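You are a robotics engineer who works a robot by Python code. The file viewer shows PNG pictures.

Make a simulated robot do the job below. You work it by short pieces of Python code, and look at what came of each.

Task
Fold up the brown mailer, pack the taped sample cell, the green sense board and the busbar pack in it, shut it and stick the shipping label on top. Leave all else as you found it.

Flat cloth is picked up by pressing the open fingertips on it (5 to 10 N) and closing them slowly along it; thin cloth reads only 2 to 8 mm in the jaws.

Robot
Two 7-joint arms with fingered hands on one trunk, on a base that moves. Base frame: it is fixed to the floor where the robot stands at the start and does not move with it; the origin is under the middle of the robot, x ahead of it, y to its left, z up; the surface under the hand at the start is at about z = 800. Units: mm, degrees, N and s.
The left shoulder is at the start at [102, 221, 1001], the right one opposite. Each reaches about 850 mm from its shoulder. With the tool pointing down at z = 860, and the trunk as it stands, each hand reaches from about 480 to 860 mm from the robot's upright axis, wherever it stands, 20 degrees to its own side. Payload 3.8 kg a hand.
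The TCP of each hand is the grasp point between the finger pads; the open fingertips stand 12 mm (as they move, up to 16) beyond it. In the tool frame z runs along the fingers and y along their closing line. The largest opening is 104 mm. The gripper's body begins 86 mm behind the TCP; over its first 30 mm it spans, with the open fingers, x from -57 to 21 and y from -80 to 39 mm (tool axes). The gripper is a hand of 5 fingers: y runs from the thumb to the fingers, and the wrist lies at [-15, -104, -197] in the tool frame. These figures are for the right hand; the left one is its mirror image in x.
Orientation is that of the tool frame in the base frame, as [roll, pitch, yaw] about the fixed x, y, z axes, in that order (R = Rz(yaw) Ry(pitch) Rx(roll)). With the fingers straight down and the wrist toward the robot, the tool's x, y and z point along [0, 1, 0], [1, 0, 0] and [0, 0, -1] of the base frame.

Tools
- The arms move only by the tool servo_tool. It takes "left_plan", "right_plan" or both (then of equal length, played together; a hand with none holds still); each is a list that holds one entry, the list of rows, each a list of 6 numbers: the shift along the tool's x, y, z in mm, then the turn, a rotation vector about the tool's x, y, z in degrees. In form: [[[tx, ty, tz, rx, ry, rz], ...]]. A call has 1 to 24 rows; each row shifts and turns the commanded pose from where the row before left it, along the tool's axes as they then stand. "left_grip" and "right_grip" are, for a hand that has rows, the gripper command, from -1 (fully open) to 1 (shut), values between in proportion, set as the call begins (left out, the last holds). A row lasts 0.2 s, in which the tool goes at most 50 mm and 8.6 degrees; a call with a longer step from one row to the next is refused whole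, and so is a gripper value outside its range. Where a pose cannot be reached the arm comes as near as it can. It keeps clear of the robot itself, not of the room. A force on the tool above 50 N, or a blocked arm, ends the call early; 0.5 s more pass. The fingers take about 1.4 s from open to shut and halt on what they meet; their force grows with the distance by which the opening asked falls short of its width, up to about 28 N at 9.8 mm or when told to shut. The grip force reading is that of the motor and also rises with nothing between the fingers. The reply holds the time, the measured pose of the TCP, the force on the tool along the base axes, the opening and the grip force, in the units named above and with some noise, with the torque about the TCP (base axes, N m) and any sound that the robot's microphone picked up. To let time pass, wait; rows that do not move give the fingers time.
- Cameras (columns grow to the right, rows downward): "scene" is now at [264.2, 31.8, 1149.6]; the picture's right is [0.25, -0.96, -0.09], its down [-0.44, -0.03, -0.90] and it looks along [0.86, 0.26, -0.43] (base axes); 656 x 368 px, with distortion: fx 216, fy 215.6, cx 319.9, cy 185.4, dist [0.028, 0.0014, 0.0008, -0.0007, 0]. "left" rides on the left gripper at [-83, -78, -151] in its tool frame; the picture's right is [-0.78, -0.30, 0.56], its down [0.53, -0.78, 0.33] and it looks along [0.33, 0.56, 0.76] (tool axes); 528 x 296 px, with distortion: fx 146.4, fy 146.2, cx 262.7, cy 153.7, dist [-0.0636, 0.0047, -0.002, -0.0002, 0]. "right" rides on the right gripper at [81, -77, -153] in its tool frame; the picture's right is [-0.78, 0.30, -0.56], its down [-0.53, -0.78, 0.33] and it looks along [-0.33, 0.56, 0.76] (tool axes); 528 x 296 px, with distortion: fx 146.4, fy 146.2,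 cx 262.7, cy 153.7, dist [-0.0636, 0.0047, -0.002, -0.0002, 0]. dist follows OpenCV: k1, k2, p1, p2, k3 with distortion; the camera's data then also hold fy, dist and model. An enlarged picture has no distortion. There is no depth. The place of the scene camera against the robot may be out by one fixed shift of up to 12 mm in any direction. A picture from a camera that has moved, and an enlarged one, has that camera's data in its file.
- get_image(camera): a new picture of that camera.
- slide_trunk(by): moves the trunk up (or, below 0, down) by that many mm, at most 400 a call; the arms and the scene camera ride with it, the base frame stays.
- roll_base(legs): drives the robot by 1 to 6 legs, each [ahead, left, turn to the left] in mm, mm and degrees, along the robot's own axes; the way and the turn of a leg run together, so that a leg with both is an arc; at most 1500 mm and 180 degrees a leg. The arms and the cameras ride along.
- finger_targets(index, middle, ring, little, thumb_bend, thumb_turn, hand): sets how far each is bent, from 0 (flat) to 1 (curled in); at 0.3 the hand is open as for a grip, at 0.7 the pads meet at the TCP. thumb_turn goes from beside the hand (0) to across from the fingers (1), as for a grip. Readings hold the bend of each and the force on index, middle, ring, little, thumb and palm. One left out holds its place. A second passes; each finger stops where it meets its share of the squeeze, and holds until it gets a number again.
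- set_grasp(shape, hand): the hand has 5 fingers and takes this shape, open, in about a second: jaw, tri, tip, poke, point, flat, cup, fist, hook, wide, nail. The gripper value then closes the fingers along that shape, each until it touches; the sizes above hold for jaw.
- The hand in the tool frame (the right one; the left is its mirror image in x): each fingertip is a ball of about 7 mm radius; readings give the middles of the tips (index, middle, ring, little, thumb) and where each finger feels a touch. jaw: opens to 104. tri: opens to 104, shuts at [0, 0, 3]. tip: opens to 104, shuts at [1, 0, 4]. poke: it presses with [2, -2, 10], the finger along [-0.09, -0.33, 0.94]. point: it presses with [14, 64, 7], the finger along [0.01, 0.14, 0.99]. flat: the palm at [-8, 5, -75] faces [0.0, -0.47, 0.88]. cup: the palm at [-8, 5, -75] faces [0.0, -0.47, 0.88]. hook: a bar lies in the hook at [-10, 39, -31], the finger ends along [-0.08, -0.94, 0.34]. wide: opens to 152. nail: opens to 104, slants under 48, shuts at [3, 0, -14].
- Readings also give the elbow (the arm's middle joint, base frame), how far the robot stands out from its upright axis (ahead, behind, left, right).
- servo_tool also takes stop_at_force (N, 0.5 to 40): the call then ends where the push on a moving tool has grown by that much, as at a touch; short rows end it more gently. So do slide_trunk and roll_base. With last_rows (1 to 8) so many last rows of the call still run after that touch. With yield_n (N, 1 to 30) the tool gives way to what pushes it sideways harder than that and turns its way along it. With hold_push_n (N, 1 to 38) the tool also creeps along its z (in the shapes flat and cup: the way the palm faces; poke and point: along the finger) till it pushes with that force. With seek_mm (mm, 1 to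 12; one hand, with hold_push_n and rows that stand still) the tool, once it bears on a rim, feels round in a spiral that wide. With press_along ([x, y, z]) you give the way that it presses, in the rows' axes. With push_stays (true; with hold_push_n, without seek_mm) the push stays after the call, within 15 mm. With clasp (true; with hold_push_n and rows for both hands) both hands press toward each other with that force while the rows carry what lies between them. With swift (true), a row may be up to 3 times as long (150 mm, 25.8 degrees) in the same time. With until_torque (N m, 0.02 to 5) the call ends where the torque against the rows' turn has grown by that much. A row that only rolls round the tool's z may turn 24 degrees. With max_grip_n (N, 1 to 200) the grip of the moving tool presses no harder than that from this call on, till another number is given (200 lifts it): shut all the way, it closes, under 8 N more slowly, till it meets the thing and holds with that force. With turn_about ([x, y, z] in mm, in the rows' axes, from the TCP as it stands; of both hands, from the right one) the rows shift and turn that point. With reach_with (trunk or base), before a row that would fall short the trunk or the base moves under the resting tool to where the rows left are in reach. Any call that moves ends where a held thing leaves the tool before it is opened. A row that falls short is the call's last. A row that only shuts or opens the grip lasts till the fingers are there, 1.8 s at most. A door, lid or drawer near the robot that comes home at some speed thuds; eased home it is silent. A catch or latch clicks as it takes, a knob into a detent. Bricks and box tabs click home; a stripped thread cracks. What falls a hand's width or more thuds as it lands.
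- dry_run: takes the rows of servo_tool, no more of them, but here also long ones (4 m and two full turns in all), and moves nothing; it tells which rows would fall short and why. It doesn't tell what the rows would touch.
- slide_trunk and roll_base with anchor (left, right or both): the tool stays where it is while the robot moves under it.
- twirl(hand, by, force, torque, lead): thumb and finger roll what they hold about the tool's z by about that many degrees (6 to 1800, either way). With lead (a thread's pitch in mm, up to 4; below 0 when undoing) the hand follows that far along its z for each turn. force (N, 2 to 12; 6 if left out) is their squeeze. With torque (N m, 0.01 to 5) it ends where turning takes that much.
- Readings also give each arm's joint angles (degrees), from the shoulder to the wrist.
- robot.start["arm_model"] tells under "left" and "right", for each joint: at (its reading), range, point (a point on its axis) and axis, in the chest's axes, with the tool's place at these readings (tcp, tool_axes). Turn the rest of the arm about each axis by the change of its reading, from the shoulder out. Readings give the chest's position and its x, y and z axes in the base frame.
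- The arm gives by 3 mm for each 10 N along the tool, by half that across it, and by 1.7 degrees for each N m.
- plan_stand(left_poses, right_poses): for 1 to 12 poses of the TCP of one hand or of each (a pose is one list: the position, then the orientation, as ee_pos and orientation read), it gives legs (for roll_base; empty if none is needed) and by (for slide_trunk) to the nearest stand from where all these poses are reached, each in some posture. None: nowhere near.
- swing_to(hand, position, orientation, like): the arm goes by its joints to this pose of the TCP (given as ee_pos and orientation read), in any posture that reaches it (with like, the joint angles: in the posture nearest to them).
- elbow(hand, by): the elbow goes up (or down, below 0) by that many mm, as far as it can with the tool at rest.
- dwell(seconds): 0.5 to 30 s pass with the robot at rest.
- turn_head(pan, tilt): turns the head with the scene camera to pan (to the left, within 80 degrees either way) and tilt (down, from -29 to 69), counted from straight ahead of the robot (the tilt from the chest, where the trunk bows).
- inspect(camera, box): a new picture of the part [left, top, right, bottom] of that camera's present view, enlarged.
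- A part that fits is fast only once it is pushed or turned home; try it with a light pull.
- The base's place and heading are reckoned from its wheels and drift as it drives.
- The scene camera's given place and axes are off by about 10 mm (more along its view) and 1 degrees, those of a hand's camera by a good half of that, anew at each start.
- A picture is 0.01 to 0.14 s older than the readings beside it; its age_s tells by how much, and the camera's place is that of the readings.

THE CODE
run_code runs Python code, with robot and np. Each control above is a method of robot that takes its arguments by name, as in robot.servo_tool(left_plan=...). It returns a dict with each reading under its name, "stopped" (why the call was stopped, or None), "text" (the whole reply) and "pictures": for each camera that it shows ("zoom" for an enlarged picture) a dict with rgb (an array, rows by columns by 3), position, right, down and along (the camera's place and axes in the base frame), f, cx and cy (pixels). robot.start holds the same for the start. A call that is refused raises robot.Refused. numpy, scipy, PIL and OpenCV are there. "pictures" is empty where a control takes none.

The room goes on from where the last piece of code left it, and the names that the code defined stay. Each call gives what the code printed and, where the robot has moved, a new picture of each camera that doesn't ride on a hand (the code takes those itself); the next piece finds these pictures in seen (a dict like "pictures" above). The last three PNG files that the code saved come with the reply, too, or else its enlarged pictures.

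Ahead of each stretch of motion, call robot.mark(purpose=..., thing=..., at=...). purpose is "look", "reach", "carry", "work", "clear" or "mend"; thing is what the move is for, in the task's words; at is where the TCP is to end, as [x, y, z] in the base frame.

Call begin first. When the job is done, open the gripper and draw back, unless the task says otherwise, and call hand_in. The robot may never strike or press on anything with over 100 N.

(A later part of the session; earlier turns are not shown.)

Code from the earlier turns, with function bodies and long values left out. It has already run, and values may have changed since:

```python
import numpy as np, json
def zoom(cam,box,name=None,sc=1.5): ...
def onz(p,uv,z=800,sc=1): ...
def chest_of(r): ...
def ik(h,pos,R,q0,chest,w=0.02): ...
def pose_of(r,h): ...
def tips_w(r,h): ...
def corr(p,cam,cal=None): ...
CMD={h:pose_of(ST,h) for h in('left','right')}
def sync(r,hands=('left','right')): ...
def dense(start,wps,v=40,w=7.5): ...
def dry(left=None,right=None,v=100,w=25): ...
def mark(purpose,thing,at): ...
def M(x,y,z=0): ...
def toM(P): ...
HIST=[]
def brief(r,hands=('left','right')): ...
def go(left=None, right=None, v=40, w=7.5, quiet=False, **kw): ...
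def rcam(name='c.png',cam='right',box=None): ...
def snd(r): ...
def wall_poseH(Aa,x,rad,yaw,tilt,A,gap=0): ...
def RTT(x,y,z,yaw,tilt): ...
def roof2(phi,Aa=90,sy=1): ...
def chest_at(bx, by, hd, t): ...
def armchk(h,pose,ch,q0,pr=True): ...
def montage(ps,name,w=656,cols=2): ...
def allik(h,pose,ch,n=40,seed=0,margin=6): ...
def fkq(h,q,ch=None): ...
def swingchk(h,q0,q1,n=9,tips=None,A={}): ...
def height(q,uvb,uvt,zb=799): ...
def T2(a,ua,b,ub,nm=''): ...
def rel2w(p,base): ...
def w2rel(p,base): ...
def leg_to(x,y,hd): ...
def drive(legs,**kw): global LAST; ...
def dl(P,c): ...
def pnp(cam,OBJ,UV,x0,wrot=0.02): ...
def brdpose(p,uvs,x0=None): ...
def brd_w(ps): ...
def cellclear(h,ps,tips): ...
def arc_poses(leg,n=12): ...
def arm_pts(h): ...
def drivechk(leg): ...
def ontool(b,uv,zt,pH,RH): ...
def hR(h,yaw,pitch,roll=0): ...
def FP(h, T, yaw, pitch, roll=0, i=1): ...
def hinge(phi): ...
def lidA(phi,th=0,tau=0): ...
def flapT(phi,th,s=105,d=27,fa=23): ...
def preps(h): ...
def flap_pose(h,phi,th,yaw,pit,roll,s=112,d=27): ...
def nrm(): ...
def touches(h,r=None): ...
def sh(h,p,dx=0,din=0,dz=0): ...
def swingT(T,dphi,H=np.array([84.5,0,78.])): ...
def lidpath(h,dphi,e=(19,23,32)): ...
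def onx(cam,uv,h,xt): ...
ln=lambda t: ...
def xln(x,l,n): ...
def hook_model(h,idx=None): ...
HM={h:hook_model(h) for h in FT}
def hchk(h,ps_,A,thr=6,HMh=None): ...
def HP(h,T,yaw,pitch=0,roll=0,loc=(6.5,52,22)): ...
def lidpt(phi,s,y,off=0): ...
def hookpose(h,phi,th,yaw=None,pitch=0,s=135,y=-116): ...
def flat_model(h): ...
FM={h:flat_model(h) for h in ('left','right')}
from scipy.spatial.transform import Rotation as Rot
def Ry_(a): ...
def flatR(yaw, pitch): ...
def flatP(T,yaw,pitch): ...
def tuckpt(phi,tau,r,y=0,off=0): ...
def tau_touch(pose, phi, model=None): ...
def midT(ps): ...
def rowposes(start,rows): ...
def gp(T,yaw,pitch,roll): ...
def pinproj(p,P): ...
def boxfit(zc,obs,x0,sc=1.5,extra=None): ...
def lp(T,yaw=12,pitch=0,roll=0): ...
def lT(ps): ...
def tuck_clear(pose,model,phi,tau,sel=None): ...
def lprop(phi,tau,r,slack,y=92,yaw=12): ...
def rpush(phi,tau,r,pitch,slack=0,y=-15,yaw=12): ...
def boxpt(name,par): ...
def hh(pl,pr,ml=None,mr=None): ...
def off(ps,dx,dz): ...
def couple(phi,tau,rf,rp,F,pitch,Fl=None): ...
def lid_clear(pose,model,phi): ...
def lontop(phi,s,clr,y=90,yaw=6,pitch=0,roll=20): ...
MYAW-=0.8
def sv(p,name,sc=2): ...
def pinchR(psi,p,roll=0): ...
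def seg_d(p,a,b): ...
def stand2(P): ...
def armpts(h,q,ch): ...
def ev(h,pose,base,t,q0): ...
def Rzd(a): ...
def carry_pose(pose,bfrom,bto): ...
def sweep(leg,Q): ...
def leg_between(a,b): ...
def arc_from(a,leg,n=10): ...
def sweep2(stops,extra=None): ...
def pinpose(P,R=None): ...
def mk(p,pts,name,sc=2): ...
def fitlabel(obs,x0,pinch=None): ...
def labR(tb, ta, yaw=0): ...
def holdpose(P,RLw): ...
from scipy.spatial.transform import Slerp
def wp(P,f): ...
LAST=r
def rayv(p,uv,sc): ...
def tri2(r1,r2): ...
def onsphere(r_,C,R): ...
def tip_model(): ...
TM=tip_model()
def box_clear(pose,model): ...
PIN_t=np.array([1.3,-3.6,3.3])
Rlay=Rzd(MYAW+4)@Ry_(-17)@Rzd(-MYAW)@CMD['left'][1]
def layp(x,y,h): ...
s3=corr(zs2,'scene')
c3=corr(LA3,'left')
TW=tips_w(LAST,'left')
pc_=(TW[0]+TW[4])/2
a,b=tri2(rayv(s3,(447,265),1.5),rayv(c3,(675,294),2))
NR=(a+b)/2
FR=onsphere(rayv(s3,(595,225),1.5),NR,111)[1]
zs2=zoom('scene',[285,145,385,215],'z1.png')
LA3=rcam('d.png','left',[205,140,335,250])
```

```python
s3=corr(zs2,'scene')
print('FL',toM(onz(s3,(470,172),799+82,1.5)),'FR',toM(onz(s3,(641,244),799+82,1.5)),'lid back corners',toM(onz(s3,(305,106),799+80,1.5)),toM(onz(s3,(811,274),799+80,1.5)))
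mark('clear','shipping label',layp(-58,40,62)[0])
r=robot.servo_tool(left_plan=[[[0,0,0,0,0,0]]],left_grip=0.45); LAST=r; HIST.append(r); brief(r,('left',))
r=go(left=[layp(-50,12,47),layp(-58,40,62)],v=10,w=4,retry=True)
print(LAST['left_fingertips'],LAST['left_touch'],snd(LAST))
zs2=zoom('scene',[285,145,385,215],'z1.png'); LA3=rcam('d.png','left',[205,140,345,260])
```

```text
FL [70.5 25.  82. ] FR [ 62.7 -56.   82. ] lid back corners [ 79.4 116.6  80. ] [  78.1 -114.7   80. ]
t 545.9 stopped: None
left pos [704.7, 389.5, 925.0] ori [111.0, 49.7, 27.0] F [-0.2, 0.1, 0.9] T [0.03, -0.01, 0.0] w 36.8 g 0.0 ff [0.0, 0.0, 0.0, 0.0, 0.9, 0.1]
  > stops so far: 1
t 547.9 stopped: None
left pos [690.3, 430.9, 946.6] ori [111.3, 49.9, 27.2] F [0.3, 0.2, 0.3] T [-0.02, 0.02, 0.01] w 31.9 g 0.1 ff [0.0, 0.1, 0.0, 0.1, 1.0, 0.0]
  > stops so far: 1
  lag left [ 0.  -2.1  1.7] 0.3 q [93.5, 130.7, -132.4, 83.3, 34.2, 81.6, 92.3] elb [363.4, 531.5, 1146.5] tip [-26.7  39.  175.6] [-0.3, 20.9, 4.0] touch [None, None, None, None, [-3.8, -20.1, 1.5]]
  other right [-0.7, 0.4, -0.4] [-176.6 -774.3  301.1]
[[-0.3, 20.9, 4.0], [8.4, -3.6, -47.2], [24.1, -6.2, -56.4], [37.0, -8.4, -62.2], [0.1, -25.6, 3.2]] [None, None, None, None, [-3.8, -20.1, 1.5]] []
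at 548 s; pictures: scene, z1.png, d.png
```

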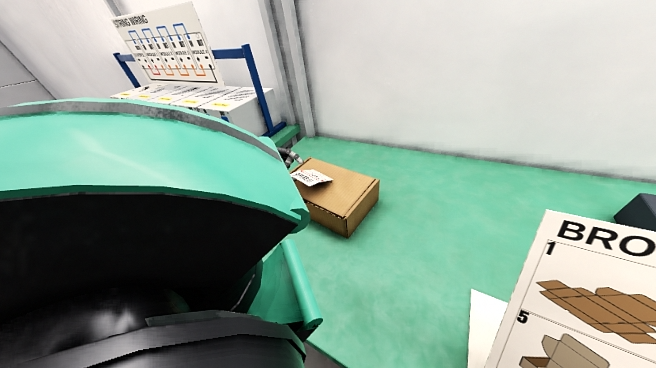

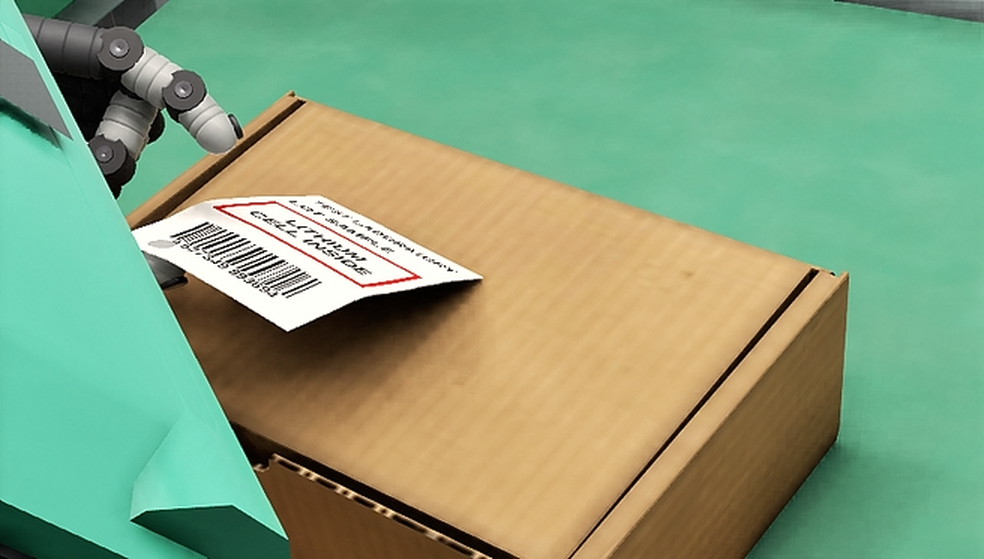

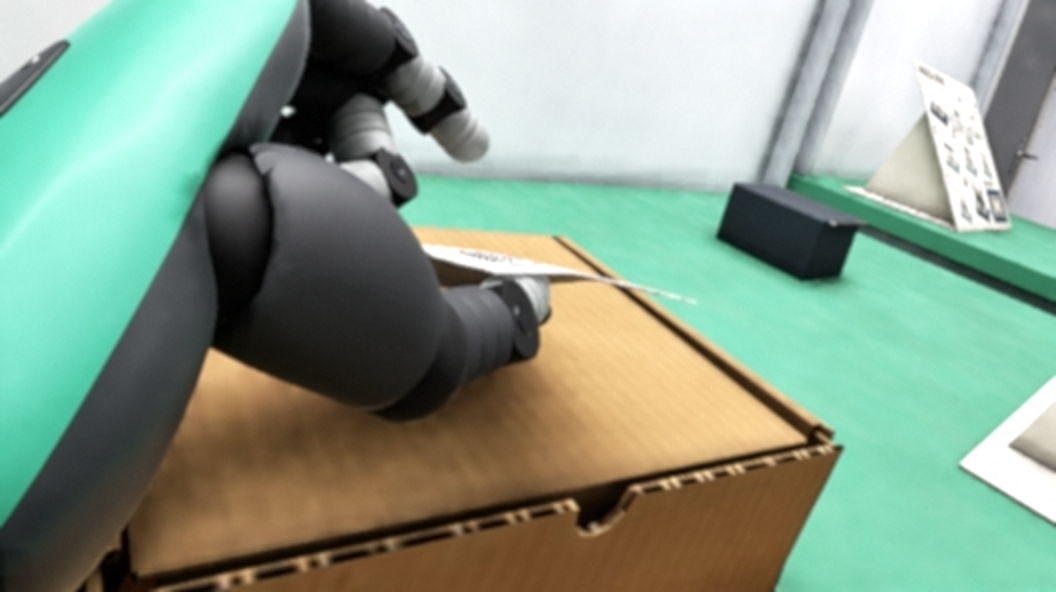

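```python
s3=corr(zs2,'scene'); c3=corr(LA3,'left')
TW=tips_w(LAST,'left'); print('thumb',toM(TW[4]),touches('left'))
a,b=tri2(rayv(s3,(288,331),1.5),rayv(c3,(697,302),2)); NR=(a+b)/2; print('NR',toM(a),toM(b))
print('FL',toM(onz(s3,(320,196),799+82,1.5)),'FR',toM(onz(s3,(483,279),799+82,1.5)))
TH_t=np.array([-1.,-19.5,2.5])
Rl2=Rzd(4)@Rlay
def thp(x,y,h,R=None):
    R=Rl2 if R is None else R
    return (M(x,y,80+h)-R@TH_t,R)
for h in (30,34,38): print(h,box_clear(thp(-48,-8,h),TM))
HOLD=thp(-50,-8,50)
q=np.array(LAST['left_joint angles'])
for b in [tuple(LAST['robot x, y, heading']),(160,160,-29),(135,235,-20),(130,300,-11),(125,396,0)]:
    q,s=ev('left',HOLD,b,0.68,q); print(b,s)
for b in [(135,235,-20),(130,300,-11),(135,320,-5),(125,396,0)]:
    for yaw,pi in ((55,18),(35,18)):
        print(b,yaw,ev('right',gp((35,-15,88),yaw,pi,90),b,0.68,[12,22,-57,130,-39,-71,54])[1])
```

```text
thumb [-75.9  35.5 131.4] [None, None, None, None, [-74.1, 36.2, 138.1]]
NR [-82.2 -21.5 132.6] [-82.8 -21.6 131.9]
FL [27.6 65.3 82. ] FR [ 16.2 -19.5  82. ]
30 ({'palm': 4, 'thumb': 12, 'wrist': 6, 'thumb_open': 13, 'lit': 11, 'cam': 119, 'ring': 19}, 'table', 48)
34 ({'palm': 8, 'thumb': 16, 'wrist': 8, 'thumb_open': 17, 'lit': 15, 'cam': 122, 'ring': 23}, 'table', 52)
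38 ({'palm': 12, 'thumb': 20, 'wrist': 11, 'thumb_open': 21, 'lit': 19, 'cam': 125, 'ring': 27}, 'table', 56)
(192.9, 86.4, -36.6) q[  95.  133. -133.   94.   37.   71.   86.] err 0,0 elb[ 355.  528. 1146.] wr[584. 570. 913.] stand 282@0
(160, 160, -29) q[ 103.  118. -135.  102.   42.   56.   78.] err 0,0 elb[ 336.  620. 1124.] wr[584. 570. 913.] stand 382@0
(135, 235, -20) q[ 102.   91. -136.  103.   66.   52.   60.] err 0,0 elb[ 374.  694. 1134.] wr[584. 570. 913.] stand 466@17
(130, 300, -11) q[  96.   67. -129.  101.   82.   51.   48.] err 0,0 elb[ 401.  738. 1130.] wr[584. 570. 913.] stand 466@17
(125, 396, 0) q[  90.   38. -120.   91.   95.   46.   39.] err 0,0 elb[ 414.  778. 1104.] wr[584. 570. 913.] stand 466@17
(135, 235, -20) 55 q[ 50. -18. -41.  63.  34. -62. -24.] err 0,0 elb[328.  47. 966.] wr[ 621.  184. 1026.] stand 92@12
(135, 235, -20) 35 q[ 46. -18. -52.  72.  12. -62.  10.] err 0,0 elb[311.  57. 950.] wr[ 569.  248. 1026.] stand 136@7
(130, 300, -11) 55 q[ 47.   1. -37.  80.  41. -66. -21.] err 0,0 elb[335.  46. 940.] wr[ 621.  184. 1026.] stand 88@12
(130, 300, -11) 35 q[ 44.   2. -47.  89.  19. -66.  13.] err 0,0 elb[323.  52. 929.] wr[ 569.  248. 1026.] stand 115@7
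(135, 320, -5) 55 q[ 43.  13. -35.  90.  44. -66. -18.] err 0,0 elb[345.  33. 931.] wr[ 621.  184. 1026.] stand 78@11
(135, 320, -5) 35 q[ 41.  12. -44.  98.  20. -67.  16.] err 0,0 elb[336.  39. 922.] wr[ 569.  248. 1026.] stand 98@7
(125, 396, 0) 55 q[ 37.  24. -23.  94.  52. -68. -24.] err 0,0 elb[329.  67. 930.] wr[ 621.  184. 1026.] stand 96@12
(125, 396, 0) 35 q[ 37.  29. -36. 106.  31. -64.  14.] err 0,0 elb[323.  50. 934.] wr[ 569.  248. 1026.] stand 117@7
at 548 s; pictures: none, as the robot has not moved
```

```python
sync(LAST,('left',))
HOLD=thp(-50,2,46)
mark('mend','shipping label',HOLD[0])
r=go(left=[HOLD],v=7,w=3,retry=True)
print(touches('left'))
zs2=zoom('scene',[285,145,385,215],'z1.png'); s3=corr(zs2,'scene')
legs=sweep2([(135,235,-20),(130,310,-10)])
```

```text
t 549.8 stopped: None
left pos [707.8, 396.7, 933.8] ori [110.7, 49.9, 30.3] F [0.0, 0.0, 0.4] T [0.03, -0.01, -0.01] w 31.7 g 0.1 ff [0.0, 0.1, 0.0, 0.0, 1.0, 0.0]
  > stops so far: 1
  lag left [-0.2  1.3 -2.8] 0.5 q [95.2, 131.2, -133.6, 90.5, 37.1, 73.3, 86.6] elb [360.1, 531.4, 1140.7] tip [ -5.6   9.  162.9] [-0.3, 20.9, 4.0] touch [None, None, None, None, [-3.6, -20.0, 2.5]]
  other right [-0.1, -0.5, 0.2] [-176.4 -774.4  301.1]
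[None, None, None, None, [-52.1, 2.2, 124.9]]
left [285, 317, 350, 384, 418, 453, 488, 488, 503, 519, 534, 550, 566, 582]
right [137, 127, 118, 111, 106, 102, 100, 100, 93, 86, 79, 74, 74, 72]
max x 192.9 (np.float64(130.0), np.float64(310.0), np.float64(-10.0))
at 550 s; pictures: scene, z1.png
```

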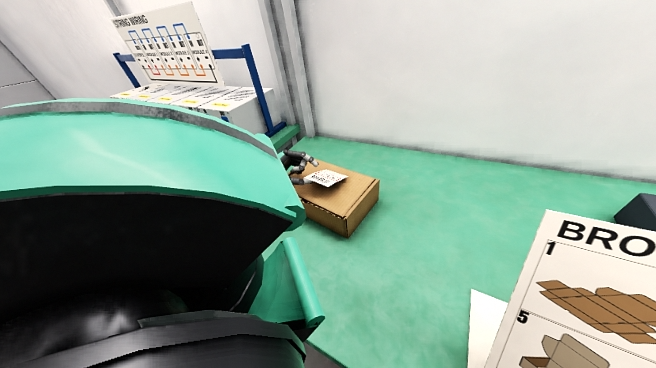

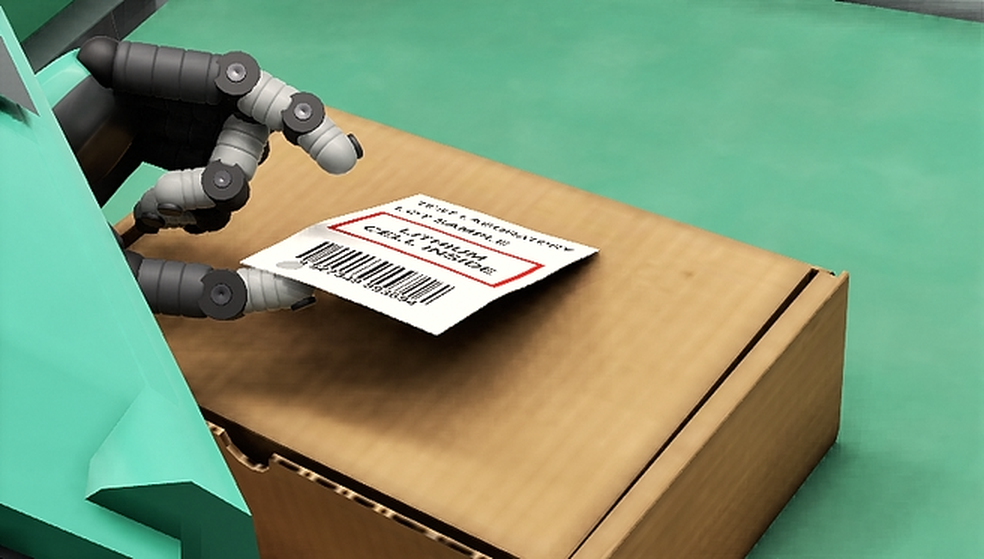

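```python
mark('mend','shipping label',CMD['left'][0])
r=drive(legs,anchor='left')
print(LAST['stopped'],touches('left'),LAST['left_finger forces'])
r=robot.turn_head(pan=20,tilt=38); LAST=r; HIST.append(r)
zs2=zoom('scene',[255,110,385,215],'z1.png'); LA3=rcam('d.png','left',[205,140,345,260])
```

```text
t 556.0 stopped: None
left pos [708.7, 393.4, 934.3] ori [110.8, 49.6, 30.3] F [0.5, 0.3, 0.0] T [-0.01, 0.01, 0.01] w 29.0 g 0.0 ff [0.1, 0.0, 0.0, 0.0, 1.0, 0.0]
right pos [584.8, 33.5, 1041.9] ori [97.0, -0.1, 85.6] F [0.0, -0.1, 0.6] T [0.0, 0.02, 0.01] w 38.8 g 0.2 ff [0.1, 0.0, 0.0, 0.0, 0.0, 0.1]
  > stops so far: 1
[132.0, 313.3, -9.5] [101.1, 60.5, -138.1, 98.7, 86.8, 55.3, 48.4] [411.6, 739.7, 1139.0] [3.8, 61.4, -30.0, 132.6, -84.1, -54.1, 118.8] [115.4, -161.7, 996.3]
None [None, None, None, None, [-50.1, -1.1, 124.3]] [0.1, 0.0, 0.0, 0.0, 1.0, 0.0]
at 558 s; pictures: scene, z1.png, d.png
```

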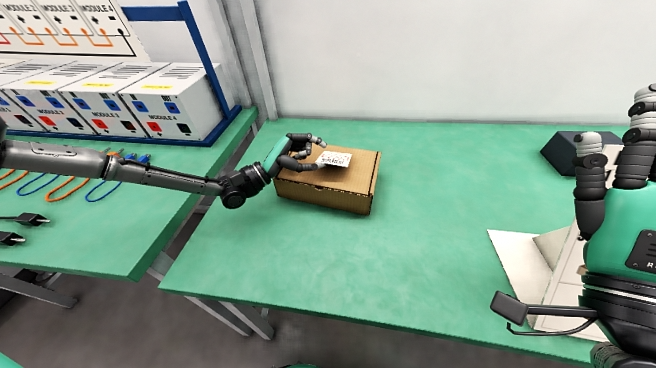

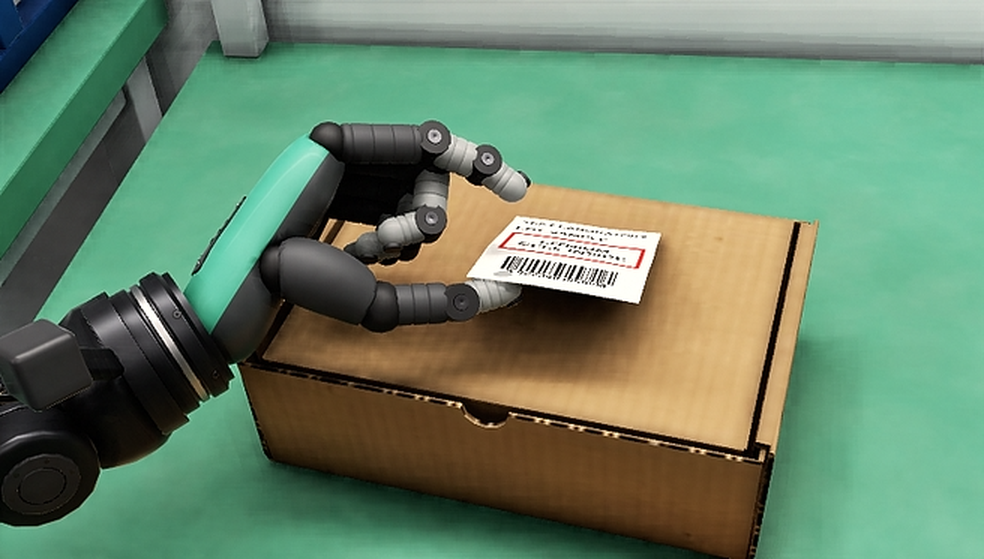

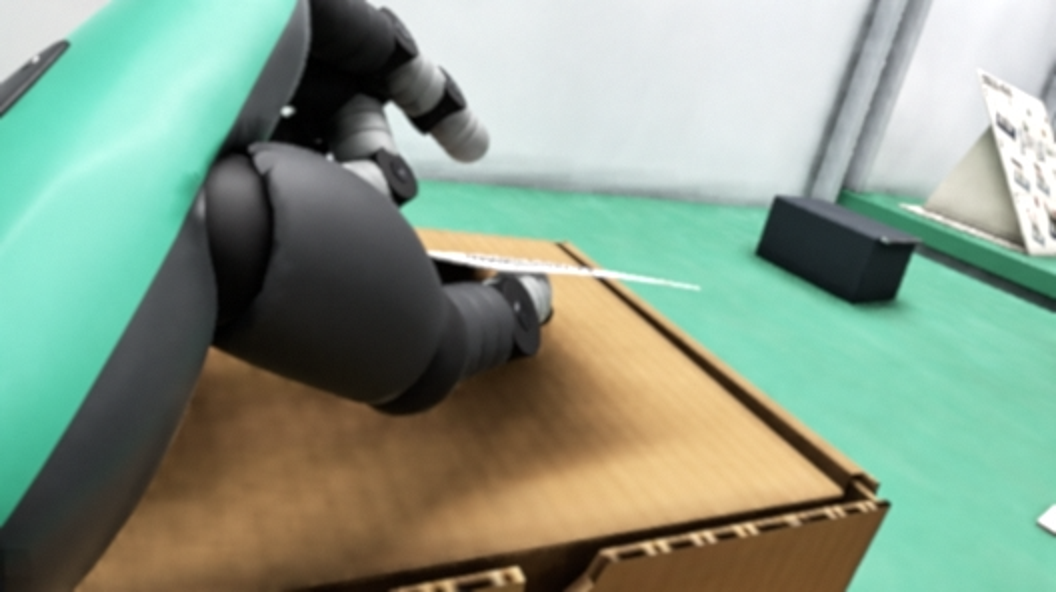

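```python
s3=corr(zs2,'scene'); c3=corr(LA3,'left')
for nm,uv in [('lidFL',(264,358)),('lidFR',(750,446)),('lidBR',(793,221)),('FL',(516,216)),('FR',(661,233))]: print(nm,toM(onz(s3,uv,799+79,1.5)))
print('wall FR scene',toM(onz(s3,(773,460),799+78,1.5)),'left',toM(onz(c3,(888,503),799+78,2)))
a,b=tri2(rayv(s3,(640,304),1.5),rayv(c3,(701,289),2)); NR=(a+b)/2; print('NR',toM(a),toM(b))
print('NL',[toM(x) for x in onsphere(rayv(s3,(467,277),1.5),NR,76)])
TW=tips_w(LAST,'left'); print([toM(t) for t in TW]); print((pinproj(s3,TW[0])+.5)*1.5,(pinproj(s3,TW[4])+.5)*1.5)
```

```text
lidFL [-81.8 111.9  79. ]
lidFR [ -81.3 -117.    79. ]
lidBR [  79.9 -116.3   79. ]
FL [51.5 25.5 79. ]
FR [ 54.6 -52.   79. ]
wall FR scene [ -85.9 -127.4   78. ] left [ -89.4 -125.3   78. ]
NR [-53.3 -61.2 124.6] [-53.5 -61.2 124.4]
NL [array([-78.2,   7.1, 146.7]), array([-59.1,  14.4, 129.7])]
[array([-16.5,   4.9, 147.3]), array([-48.6,  51.5, 137.6]), array([-45.6,  65.6, 126.2]), array([-42.6,  75.6, 116.3]), array([-53.5,  -0.2, 120.3])]
[513.5 190.1] [503.7 290.3]
at 558 s; pictures: none, as the robot has not moved
```

```python
sync(LAST)
HOLD2=thp(-49,-1,35,Rzd(-2.5)@Rl2)
print(box_clear(HOLD2,TM))
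RY,RPi=52,30
RA=[gp((-150,-250,335),22,-30,90),gp((-70,-120,250),40,5,90),gp((25,-35,140),RY,RPi,90),gp((40,-18,103),RY,RPi,90)]
RPRESS=gp((40,-18,80),RY,RPi,90)
TMi=(np.vstack([TM[0],[(0,21,4),(0,32,-15),(-3,42,-36)]]),np.r_[TM[1],8,10,11],np.r_[TM[2],['idx']*3])
print(midT(CMD['right']))
q=np.array(LAST['right_joint angles']); ch=chest_of(LAST)
for ps in dense(CMD['right'],RA+[RPRESS],70,14):
    q,e,a=ik('right',ps[0],ps[1],q,ch); pts,rad,p,R=armpts('right',q,ch); P,Rr,N=FM['right']
    print(midT(ps).round(),np.round(q),round(e),'elb',np.round(pts[7]),'stand',round((stand2(pts)-rad).min()),round((stand2(p+P@R.T)-Rr).min()),hh(HOLD2,ps,TMi))
print(dry(right=RA+[RPRESS],v=60,w=12)['text'][:80])
```

```text
({'palm': 9, 'thumb': 17, 'wrist': 6, 'thumb_open': 18, 'lit': 16, 'cam': 120, 'ring': 24}, 'table', 53)
[-123.7 -377.   349.7]
[-132. -336.  347.] [  2.  68. -30. 141. -73. -50. 113.] 0 elb [ 110. -176. 1026.] stand 130 71 (356, 'thumb_open', 'thumb')
[-140. -294.  342.] [ 16.  74. -44. 143. -68. -48. 115.] 15 elb [ 130. -190. 1056.] stand 140 72 (340, 'thumb_open', 'thumb')
[-150. -250.  335.] [ 38.  77. -64. 143. -64. -42. 120.] 33 elb [ 150. -197. 1079.] stand 139 89 (323, 'thumb_open', 'thumb')
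[-120. -207.  310.] [ 63.  74. -75. 143. -14. -33.  87.] 27 elb [ 188. -198. 1097.] stand 143 109 (270, 'idx', 'idx')
[ -93. -163.  282.] [ 78.  66. -80. 143.  17. -43.  66.] 0 elb [ 235. -188. 1107.] stand 164 138 (216, 'idx', 'idx')
[ -70. -120.  250.] [ 87.  56. -83. 133.  42. -45.  50.] 0 elb [ 287. -166. 1119.] stand 144 147 (159, 'idx', 'mid')
[-20. -76. 196.] [ 90.  40. -85. 112.  63. -49.  30.] 0 elb [ 350. -118. 1123.] stand 113 129 (82, 'idx', 'mid')
[ 25. -35. 140.] [ 90.  23. -85.  85.  78. -57.   8.] 0 elb [ 401.  -44. 1118.] stand 87 150 (21, 'idx', 'idx')
[ 40. -18. 103.] [ 87.  18. -86.  78.  77. -54.   6.] 0 elb [ 410.  -20. 1102.] stand 81 160 (14, 'idx', 'thumb')
[ 40. -18.  80.] [ 85.  17. -87.  77.  76. -51.   5.] 0 elb [ 408.  -18. 1092.] stand 77 159 (12, 'thumb', 'thumb')
right hand would fall short: row 2, 3, 4, 5, 6, 7, 8 (row 2: joint 4 at its end (1 is at the shoulder); short by 30.0 mm and 7.0 degrees; another posture of the arm reaches the last pose; with reach_with the robot looks for a place from which the rows are in reach)
right fingertips at the last pose, as now bent (base frame): [[756.0, 372.0, 886.0], [780.0, 362.0, 880.0], [790.0, 342.0, 885.0], [790.0, 310.0, 899.0], [709.0, 365.0, 909.0]]
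right hand would fall short: row 2, 3, 4, 5, 6, 7, 8 (row 2: joint 4 at its end
at 558 s; pictures: scene
```

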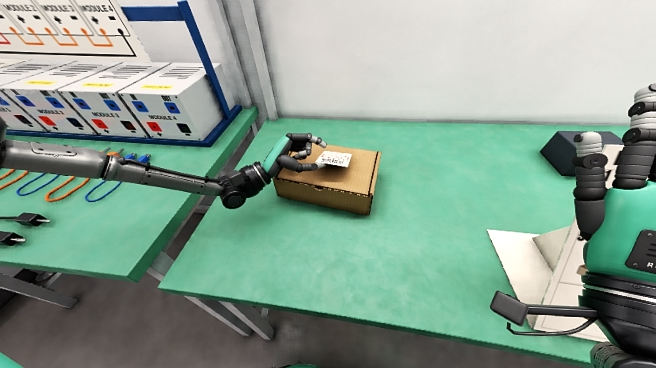

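```python
WRr=np.array([-15,-104,-197.])
RY,RPi=60,30
RN=gp((42,-22,103),RY,RPi,90); RPRESS=gp((42,-22,78),RY,RPi,90)
sl=Slerp([0,1],Rot.from_matrix([CMD['right'][1],RN[1]]))
def wpw(W,f):
    R=sl(f).as_matrix(); return (np.array(W,float)-R@WRr,R)
wN=RN[0]+RN[1]@WRr; print(CMD['right'][0]+CMD['right'][1]@WRr,wN)
RA=[wpw((410,115,972),0.2),wpw((500,165,1020),0.55),wpw(wN+[-25,-10,15],0.92),RN]
q=np.array(LAST['right_joint angles'])
for ps in dense(CMD['right'],RA+[RPRESS],70,14):
    q,e,a=ik('right',ps[0],ps[1],q,ch); pts,rad,p,R=armpts('right',q,ch); P,Rr,N=FM['right']
    print(midT(ps).round(),np.round(q),round(e),'elb',np.round(pts[7]),'stand',round((stand2(pts)-rad).min()),round((stand2(p+P@R.T)-Rr).min()),hh(HOLD2,ps,TMi))
print(dry(right=RA+[RPRESS],v=60,w=12)['text'][:80])
```

```text
[376.1  34.8 962.8] [ 664.5  191.8 1087.1]
[-104. -329.  332.] [  9.  56. -35. 132. -79. -47. 109.] 0 elb [ 129. -147.  975.] stand 90 43 (322, 'thumb_open', 'cam')
[ -84. -281.  314.] [ 14.  51. -40. 131. -71. -42.  98.] 0 elb [ 150. -132.  957.] stand 93 53 (282, 'thumb_open', 'thumb')
[ -65. -233.  294.] [ 21.  46. -46. 128. -60. -40.  86.] 0 elb [ 178. -117.  944.] stand 100 90 (237, 'idx', 'thumb')
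[ -37. -186.  266.] [ 33.  46. -54. 126. -38. -39.  71.] 0 elb [ 217. -121.  959.] stand 100 108 (189, 'idx', 'thumb')
[ -12. -138.  234.] [ 46.  43. -62. 121. -17. -40.  59.] 0 elb [ 262. -117.  979.] stand 101 116 (140, 'idx', 'thumb')
[ 10. -91. 200.] [ 58.  38. -70. 114.   3. -41.  47.] 0 elb [ 308. -102. 1002.] stand 101 122 (84, 'idx', 'idx')
[ 27. -70. 182.] [ 70.  36. -75. 107.  30. -41.  33.] 0 elb [ 341.  -97. 1041.] stand 87 115 (62, 'idx', 'idx')
[ 40. -49. 162.] [ 77.  30. -76.  96.  55. -45.  13.] 0 elb [ 369.  -76. 1064.] stand 75 114 (45, 'idx', 'idx')
[ 48. -31. 141.] [ 80.  21. -74.  81.  72. -55.  -4.] 0 elb [ 395.  -38. 1075.] stand 67 131 (34, 'idx', 'idx')
[ 42. -22. 103.] [ 80.  16. -74.  72.  78. -60. -12.] 0 elb [ 406.  -12. 1073.] stand 66 144 (25, 'idx', 'thumb')
[ 42. -22.  78.] [ 78.  16. -75.  70.  77. -58. -13.] 0 elb [ 403.   -9. 1062.] stand 62 143 (26, 'thumb', 'thumb')
every row is in reach
right fingertips at the last pose, as now bent (base frame): [[757.0, 364.0, 884.0], [781.0, 359.0, 877.0], [794.0, 339.0, 883.0], [798.0, 308.0, 897.0], [711.0, 351.0, 907.0]]
every row is in reach
right fingertips at the last pose, as now bent (base frame
at 558 s; pictures: scene
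```

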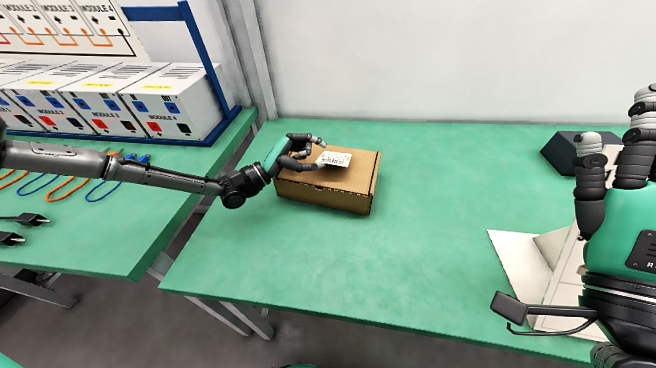

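```python
RA[0]=wpw((392,120,968),0.12)
print([round((stand2(ps[0]+FM['right'][0]@ps[1].T)-FM['right'][1]).min()) for ps in dense(CMD['right'],RA,40,8)])
print(dry(right=RA,v=60,w=12)['text'][:30])
l0=CMD['left']; sll=Slerp([0,1],Rot.from_matrix([l0[1],HOLD2[1]]))
LW_=[(l0[0]+f*(HOLD2[0]-l0[0]),sll(f).as_matrix()) for f in (0.25,0.5,0.8,1)]
mark('reach','shipping label',RN[0])
r=go(left=LW_,right=RA,v=36,w=7.5,retry=True)
print(midT(pose_of(LAST,'right')),touches('left'),touches('right'))
zs2=zoom('scene',[275,125,385,200],'z1.png'); LA3=rcam('d.png','left',[205,120,345,240]); RA3=rcam('c.png','right',[200,110,360,250])
```

```text
[53, 57, 82, 99, 109, 117, 119, 121, 122, 117, 114, 113, 118, 131, 144]
every row is in reach
right fingertips at the last pose, as now bent (base frame): [[756.0, 364.0, 909.0], [781.0, 359.0, 902.0], [794.0, 339.0, 908.0], [798.0, 308.0, 921.0], [710.0, 351.0, 932.0]]
every row is in reach
right fi
t 562.3 stopped: None
left pos [708.1, 391.6, 926.4] ori [111.0, 49.8, 28.7] F [0.0, 0.0, 0.8] T [0.02, -0.01, -0.05] w 30.3 g 0.2 ff [0.0, 0.0, 0.0, 0.0, 1.0, 0.1]
right pos [709.4, 277.4, 888.7] ori [-177.9, 0.0, 143.8] F [-0.3, 0.0, -0.3] T [0.0, 0.01, 0.02] w 38.8 g 0.0 ff [0.1, 0.0, 0.0, 0.1, 0.0, 0.1]
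  > stops so far: 1
  lag left [-0.7 -0.   0.8] 0.5 q [88.8, 63.5, -122.9, 96.2, 77.5, 50.3, 52.4] elb [404.7, 743.9, 1113.9] tip [ -4.8   2.9 155.5] [-0.3, 20.9, 4.0] touch [None, None, None, None, [-3.5, -20.2, 2.4]]
  lag right [-0.5 -1.5  2.1] 0.1 q [83.4, 16.8, -79.0, 72.1, 81.4, -57.6, -11.5] elb [407.0, -17.4, 1085.9] tip [  3.4 -55.7  84.5] [11.3, 96.0, -24.6] touch None
[ 41.6 -23.5 104.9] [None, None, None, None, [-51.6, -2.2, 117.3]] []
at 562 s; pictures: scene, z1.png, d.png, c.png
```

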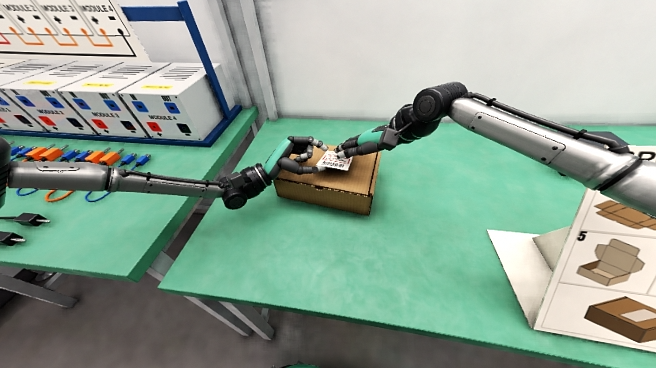

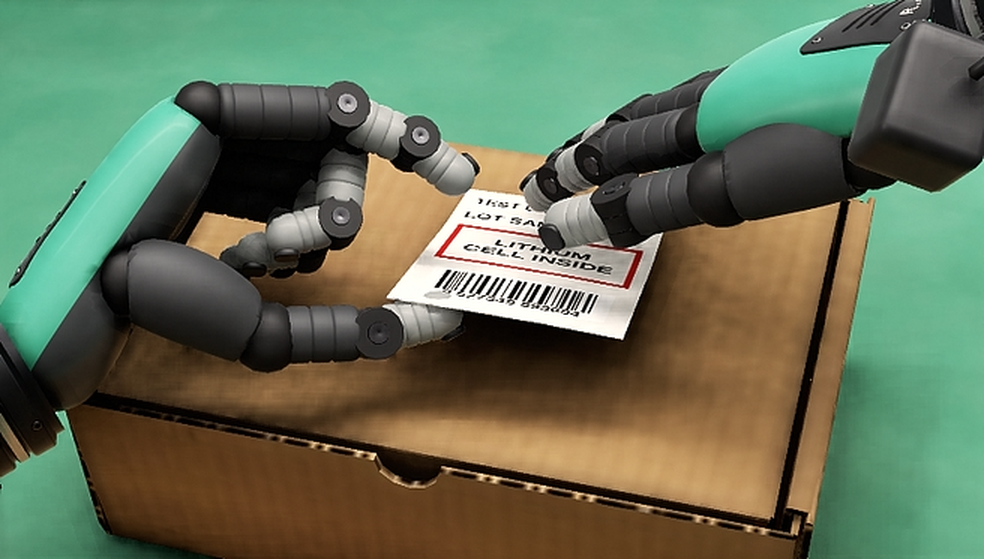

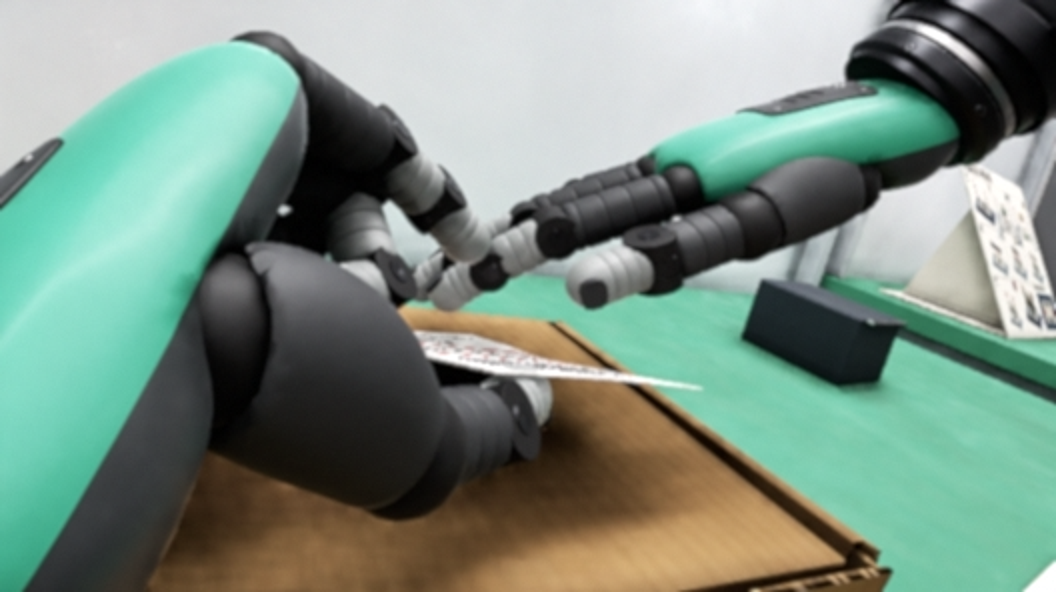

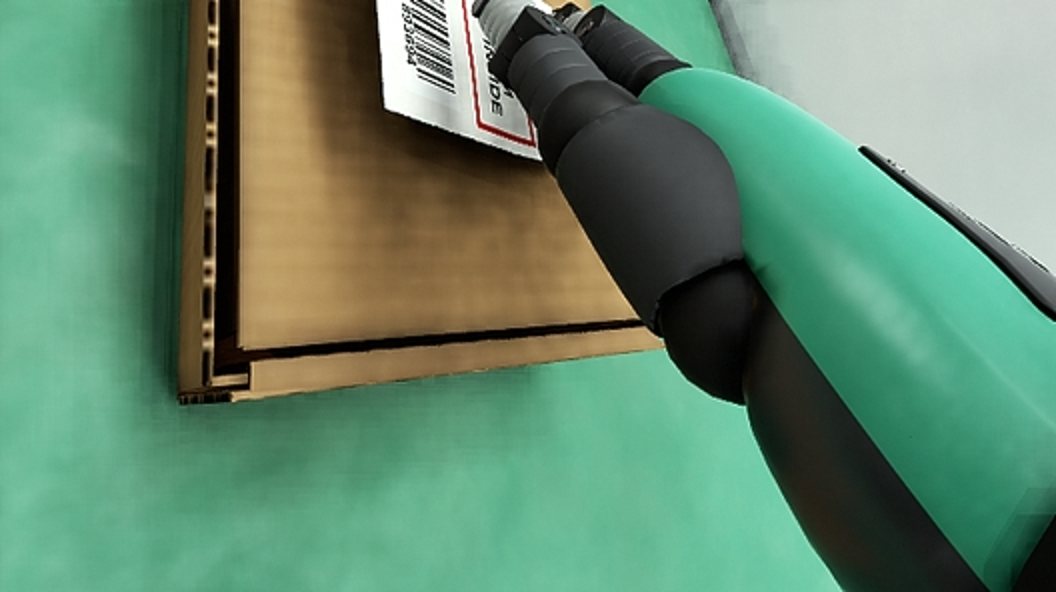

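```python
s3=corr(zs2,'scene'); print('FL',toM(onz(s3,(470,189),799+79,1.5)))
sync(LAST,('right',))
mark('work','shipping label',RPRESS[0])
r=go(right=[gp((41,-22,74),RY,RPi,90)],v=4,w=4,retry=True)
print(midT(pose_of(LAST,'right')),touches('left'),touches('right'),LAST['left_finger forces'],snd(LAST))
zs2=zoom('scene',[275,125,385,200],'z1.png'); LA3=rcam('d.png','left',[205,120,345,240])
```

```text
FL [54.7 19.1 79. ]
t 564.4 stopped: None
right pos [709.2, 282.1, 860.9] ori [179.9, 0.3, 143.6] F [-2.1, -3.4, 10.0] T [0.73, -0.68, -0.1] w 38.6 g 4.9 ff [1.1, 6.1, 1.7, 0.1, 0.2, 0.1]
  > stops so far: 1
  lag right [0.3 3.1 3.3] 2.1 q [80.1, 17.0, -79.3, 71.9, 79.5, -53.4, -12.3] elb [405.0, -17.3, 1067.3] tip [  3. -51.  59.] [12.3, 95.7, -24.0] touch [[12.7, 95.8, -19.1], [-11.2, 110.4, -19.2], [-32.6, 98.2, -18.4], None, None]
  other left [0.8, -1.1, -0.6] [ -3.4   3.6 153.8]
[ 40.8 -19.6  81.2] [None, None, None, None, [-49.3, -5.7, 113.9]] [[15.6, -15.8, 81.1], [43.6, -15.2, 81.4], [55.9, -36.5, 80.6], None, None] [0.1, 0.0, 0.0, 0.0, 0.4, 0.0] []
at 564 s; pictures: scene, z1.png, d.png
```

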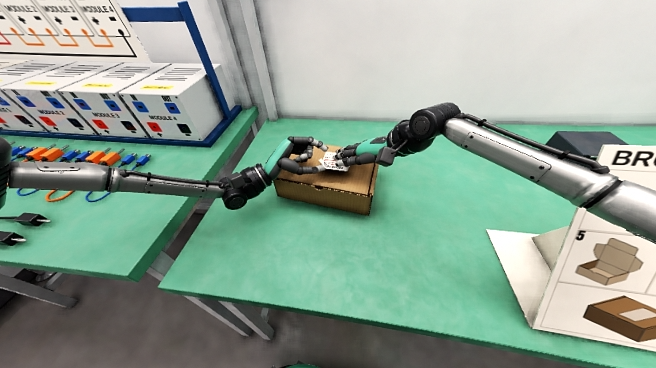

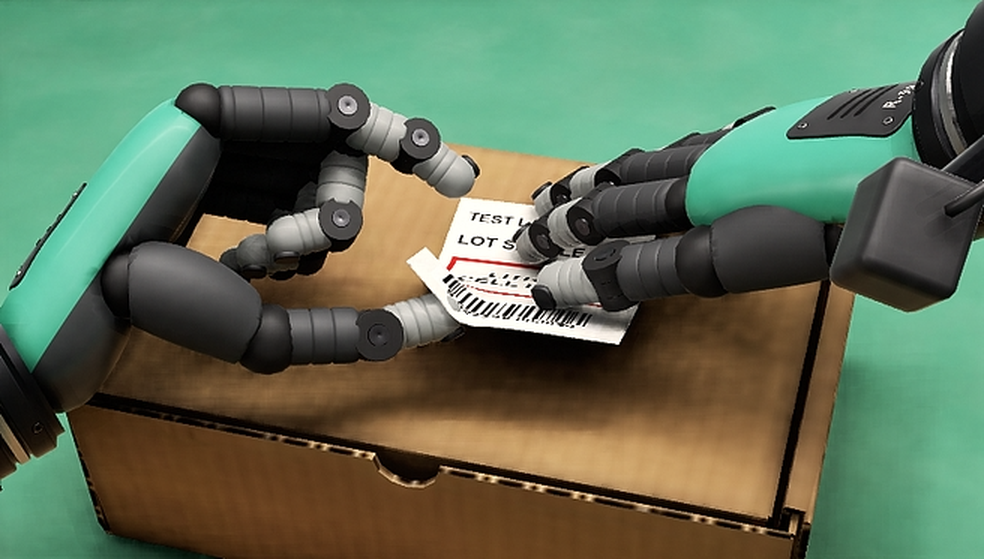

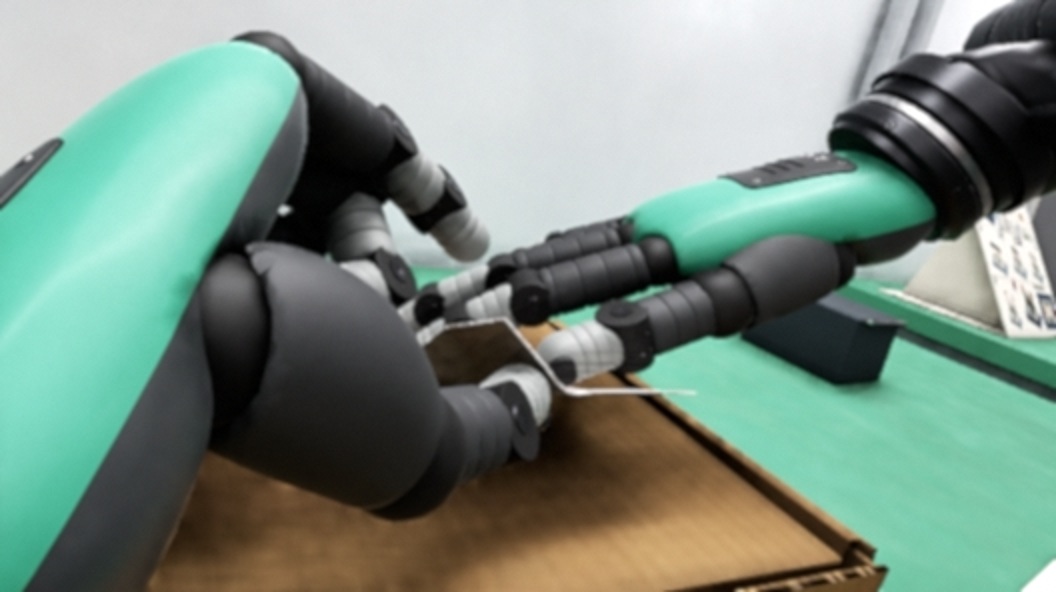

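```python
Rh=HOLD2[1]
PW=[thp(-64,8,35,Rh),thp(-82,26,38,Rh)]
for p_ in PW: print(box_clear(p_,TM))
mark('clear','shipping label',PW[-1][0])
r=go(left=PW,v=5,w=4,retry=True)
print(midT(pose_of(LAST,'right')),touches('left'),LAST['left_finger forces'],LAST['right_finger forces'],snd(LAST))
zs2=zoom('scene',[275,125,385,200],'z1.png'); LA3=rcam('d.png','left',[205,120,345,240])
```

```text
({'palm': 9, 'thumb': 21, 'wrist': 18, 'thumb_open': 18, 'lit': 16, 'cam': 131, 'ring': 24}, 'table', 53)
({'palm': 18, 'thumb': 28, 'wrist': 37, 'thumb_open': 21, 'lit': 19, 'cam': 148, 'ring': 27}, 'table', 56)
t 566.9 stopped: None
left pos [677.8, 422.5, 928.6] ori [111.0, 49.6, 28.8] F [0.6, 0.2, 0.4] T [0.01, -0.01, 0.03] w 30.8 g 0.0 ff [0.0, 0.1, 0.1, 0.0, 0.5, 0.0]
  > stops so far: 1
  lag left [-1.1  0.4  0. ] 0.5 q [86.4, 71.7, -121.0, 101.4, 71.3, 50.0, 54.2] elb [372.5, 770.2, 1114.0] tip [-38.3  30.3 157.7] [-0.3, 20.9, 4.0] touch [None, None, None, None, [-2.4, -19.3, 2.0]]
  other right [-0.6, 0.2, 8.3] [  3.4 -50.1  59.3]
[ 41.1 -18.3  81.3] [None, None, None, None, [-83.8, 26.1, 119.3]] [0.0, 0.1, 0.1, 0.0, 0.5, 0.0] [2.7, 3.3, 1.9, 0.0, 0.0, 0.0] []
at 567 s; pictures: scene, z1.png, d.png
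```

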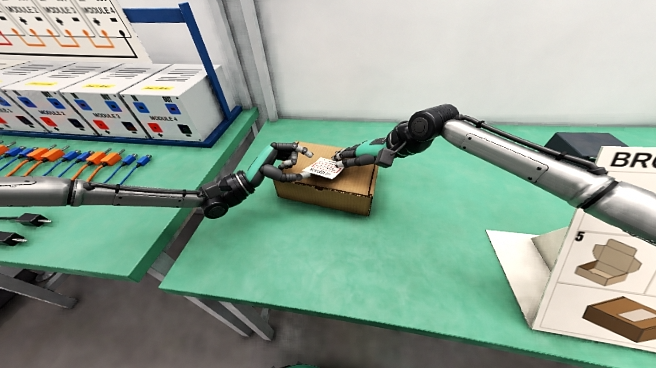

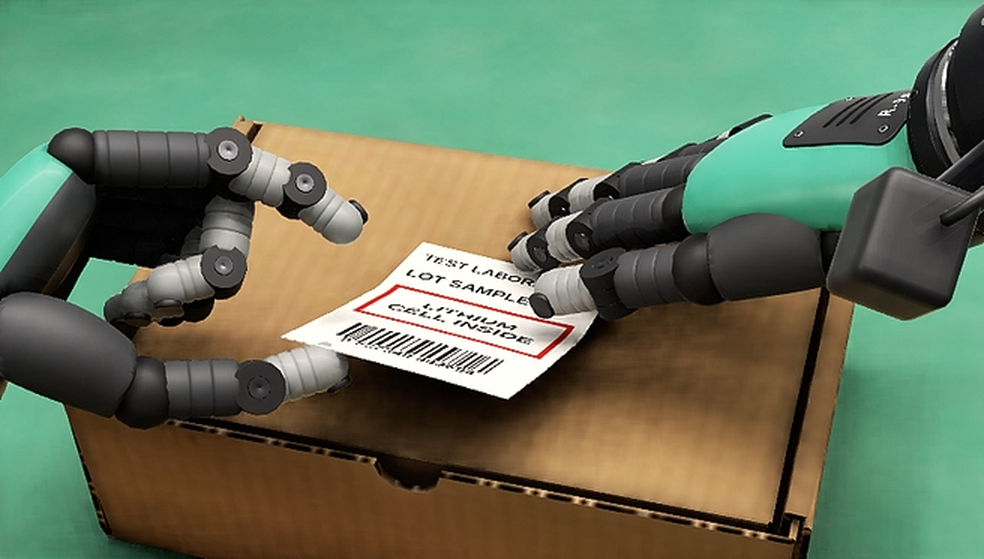

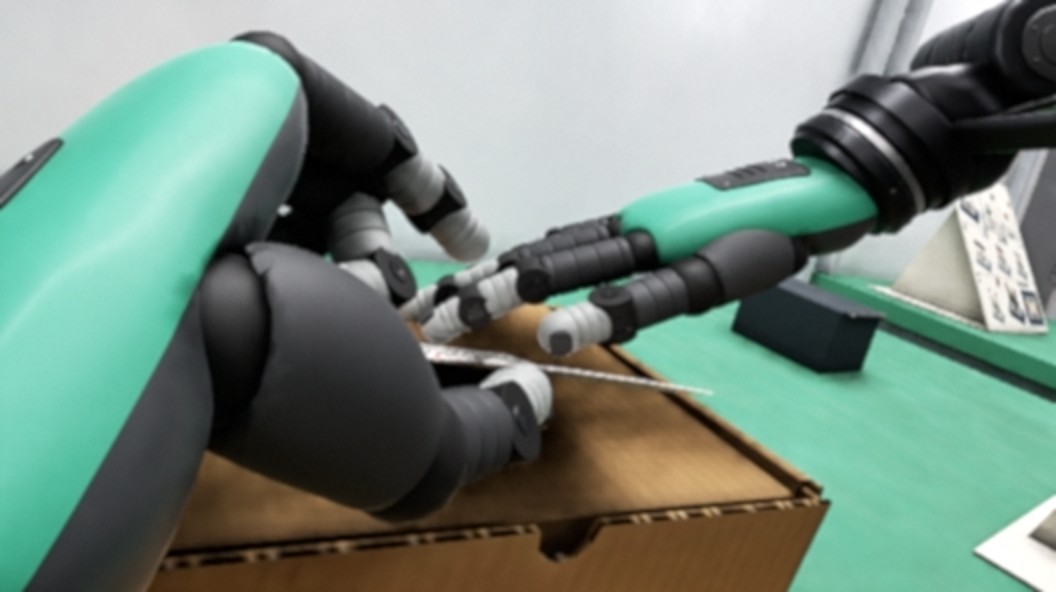

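```python
s3=corr(zs2,'scene'); c3=corr(LA3,'left')
a,b=tri2(rayv(s3,(510,399),1.5),rayv(c3,(712,392),2)); NR=(a+b)/2; print('NR',toM(a),toM(b))
print('NL',[toM(x) for x in onsphere(rayv(s3,(281,337),1.5),NR,76.5)],'FL',toM(onz(s3,(424,241),799+79,1.5)))
zt=zoom('scene',[300,162,330,182],'z1.png'); LA4=rcam('d.png','left',[255,180,295,210]); RA3=rcam('c.png','right',[200,60,330,170])
```

```text
NR [-91.4 -34.7 120.6] [-92.1 -35.  119.8]
NL [array([-123.1,   21.6,  161.1]), array([-82.9,  41.1, 121.8])] FL [23.6 28.4 79. ]
at 567 s; pictures: z1.png, d.png, c.png
```

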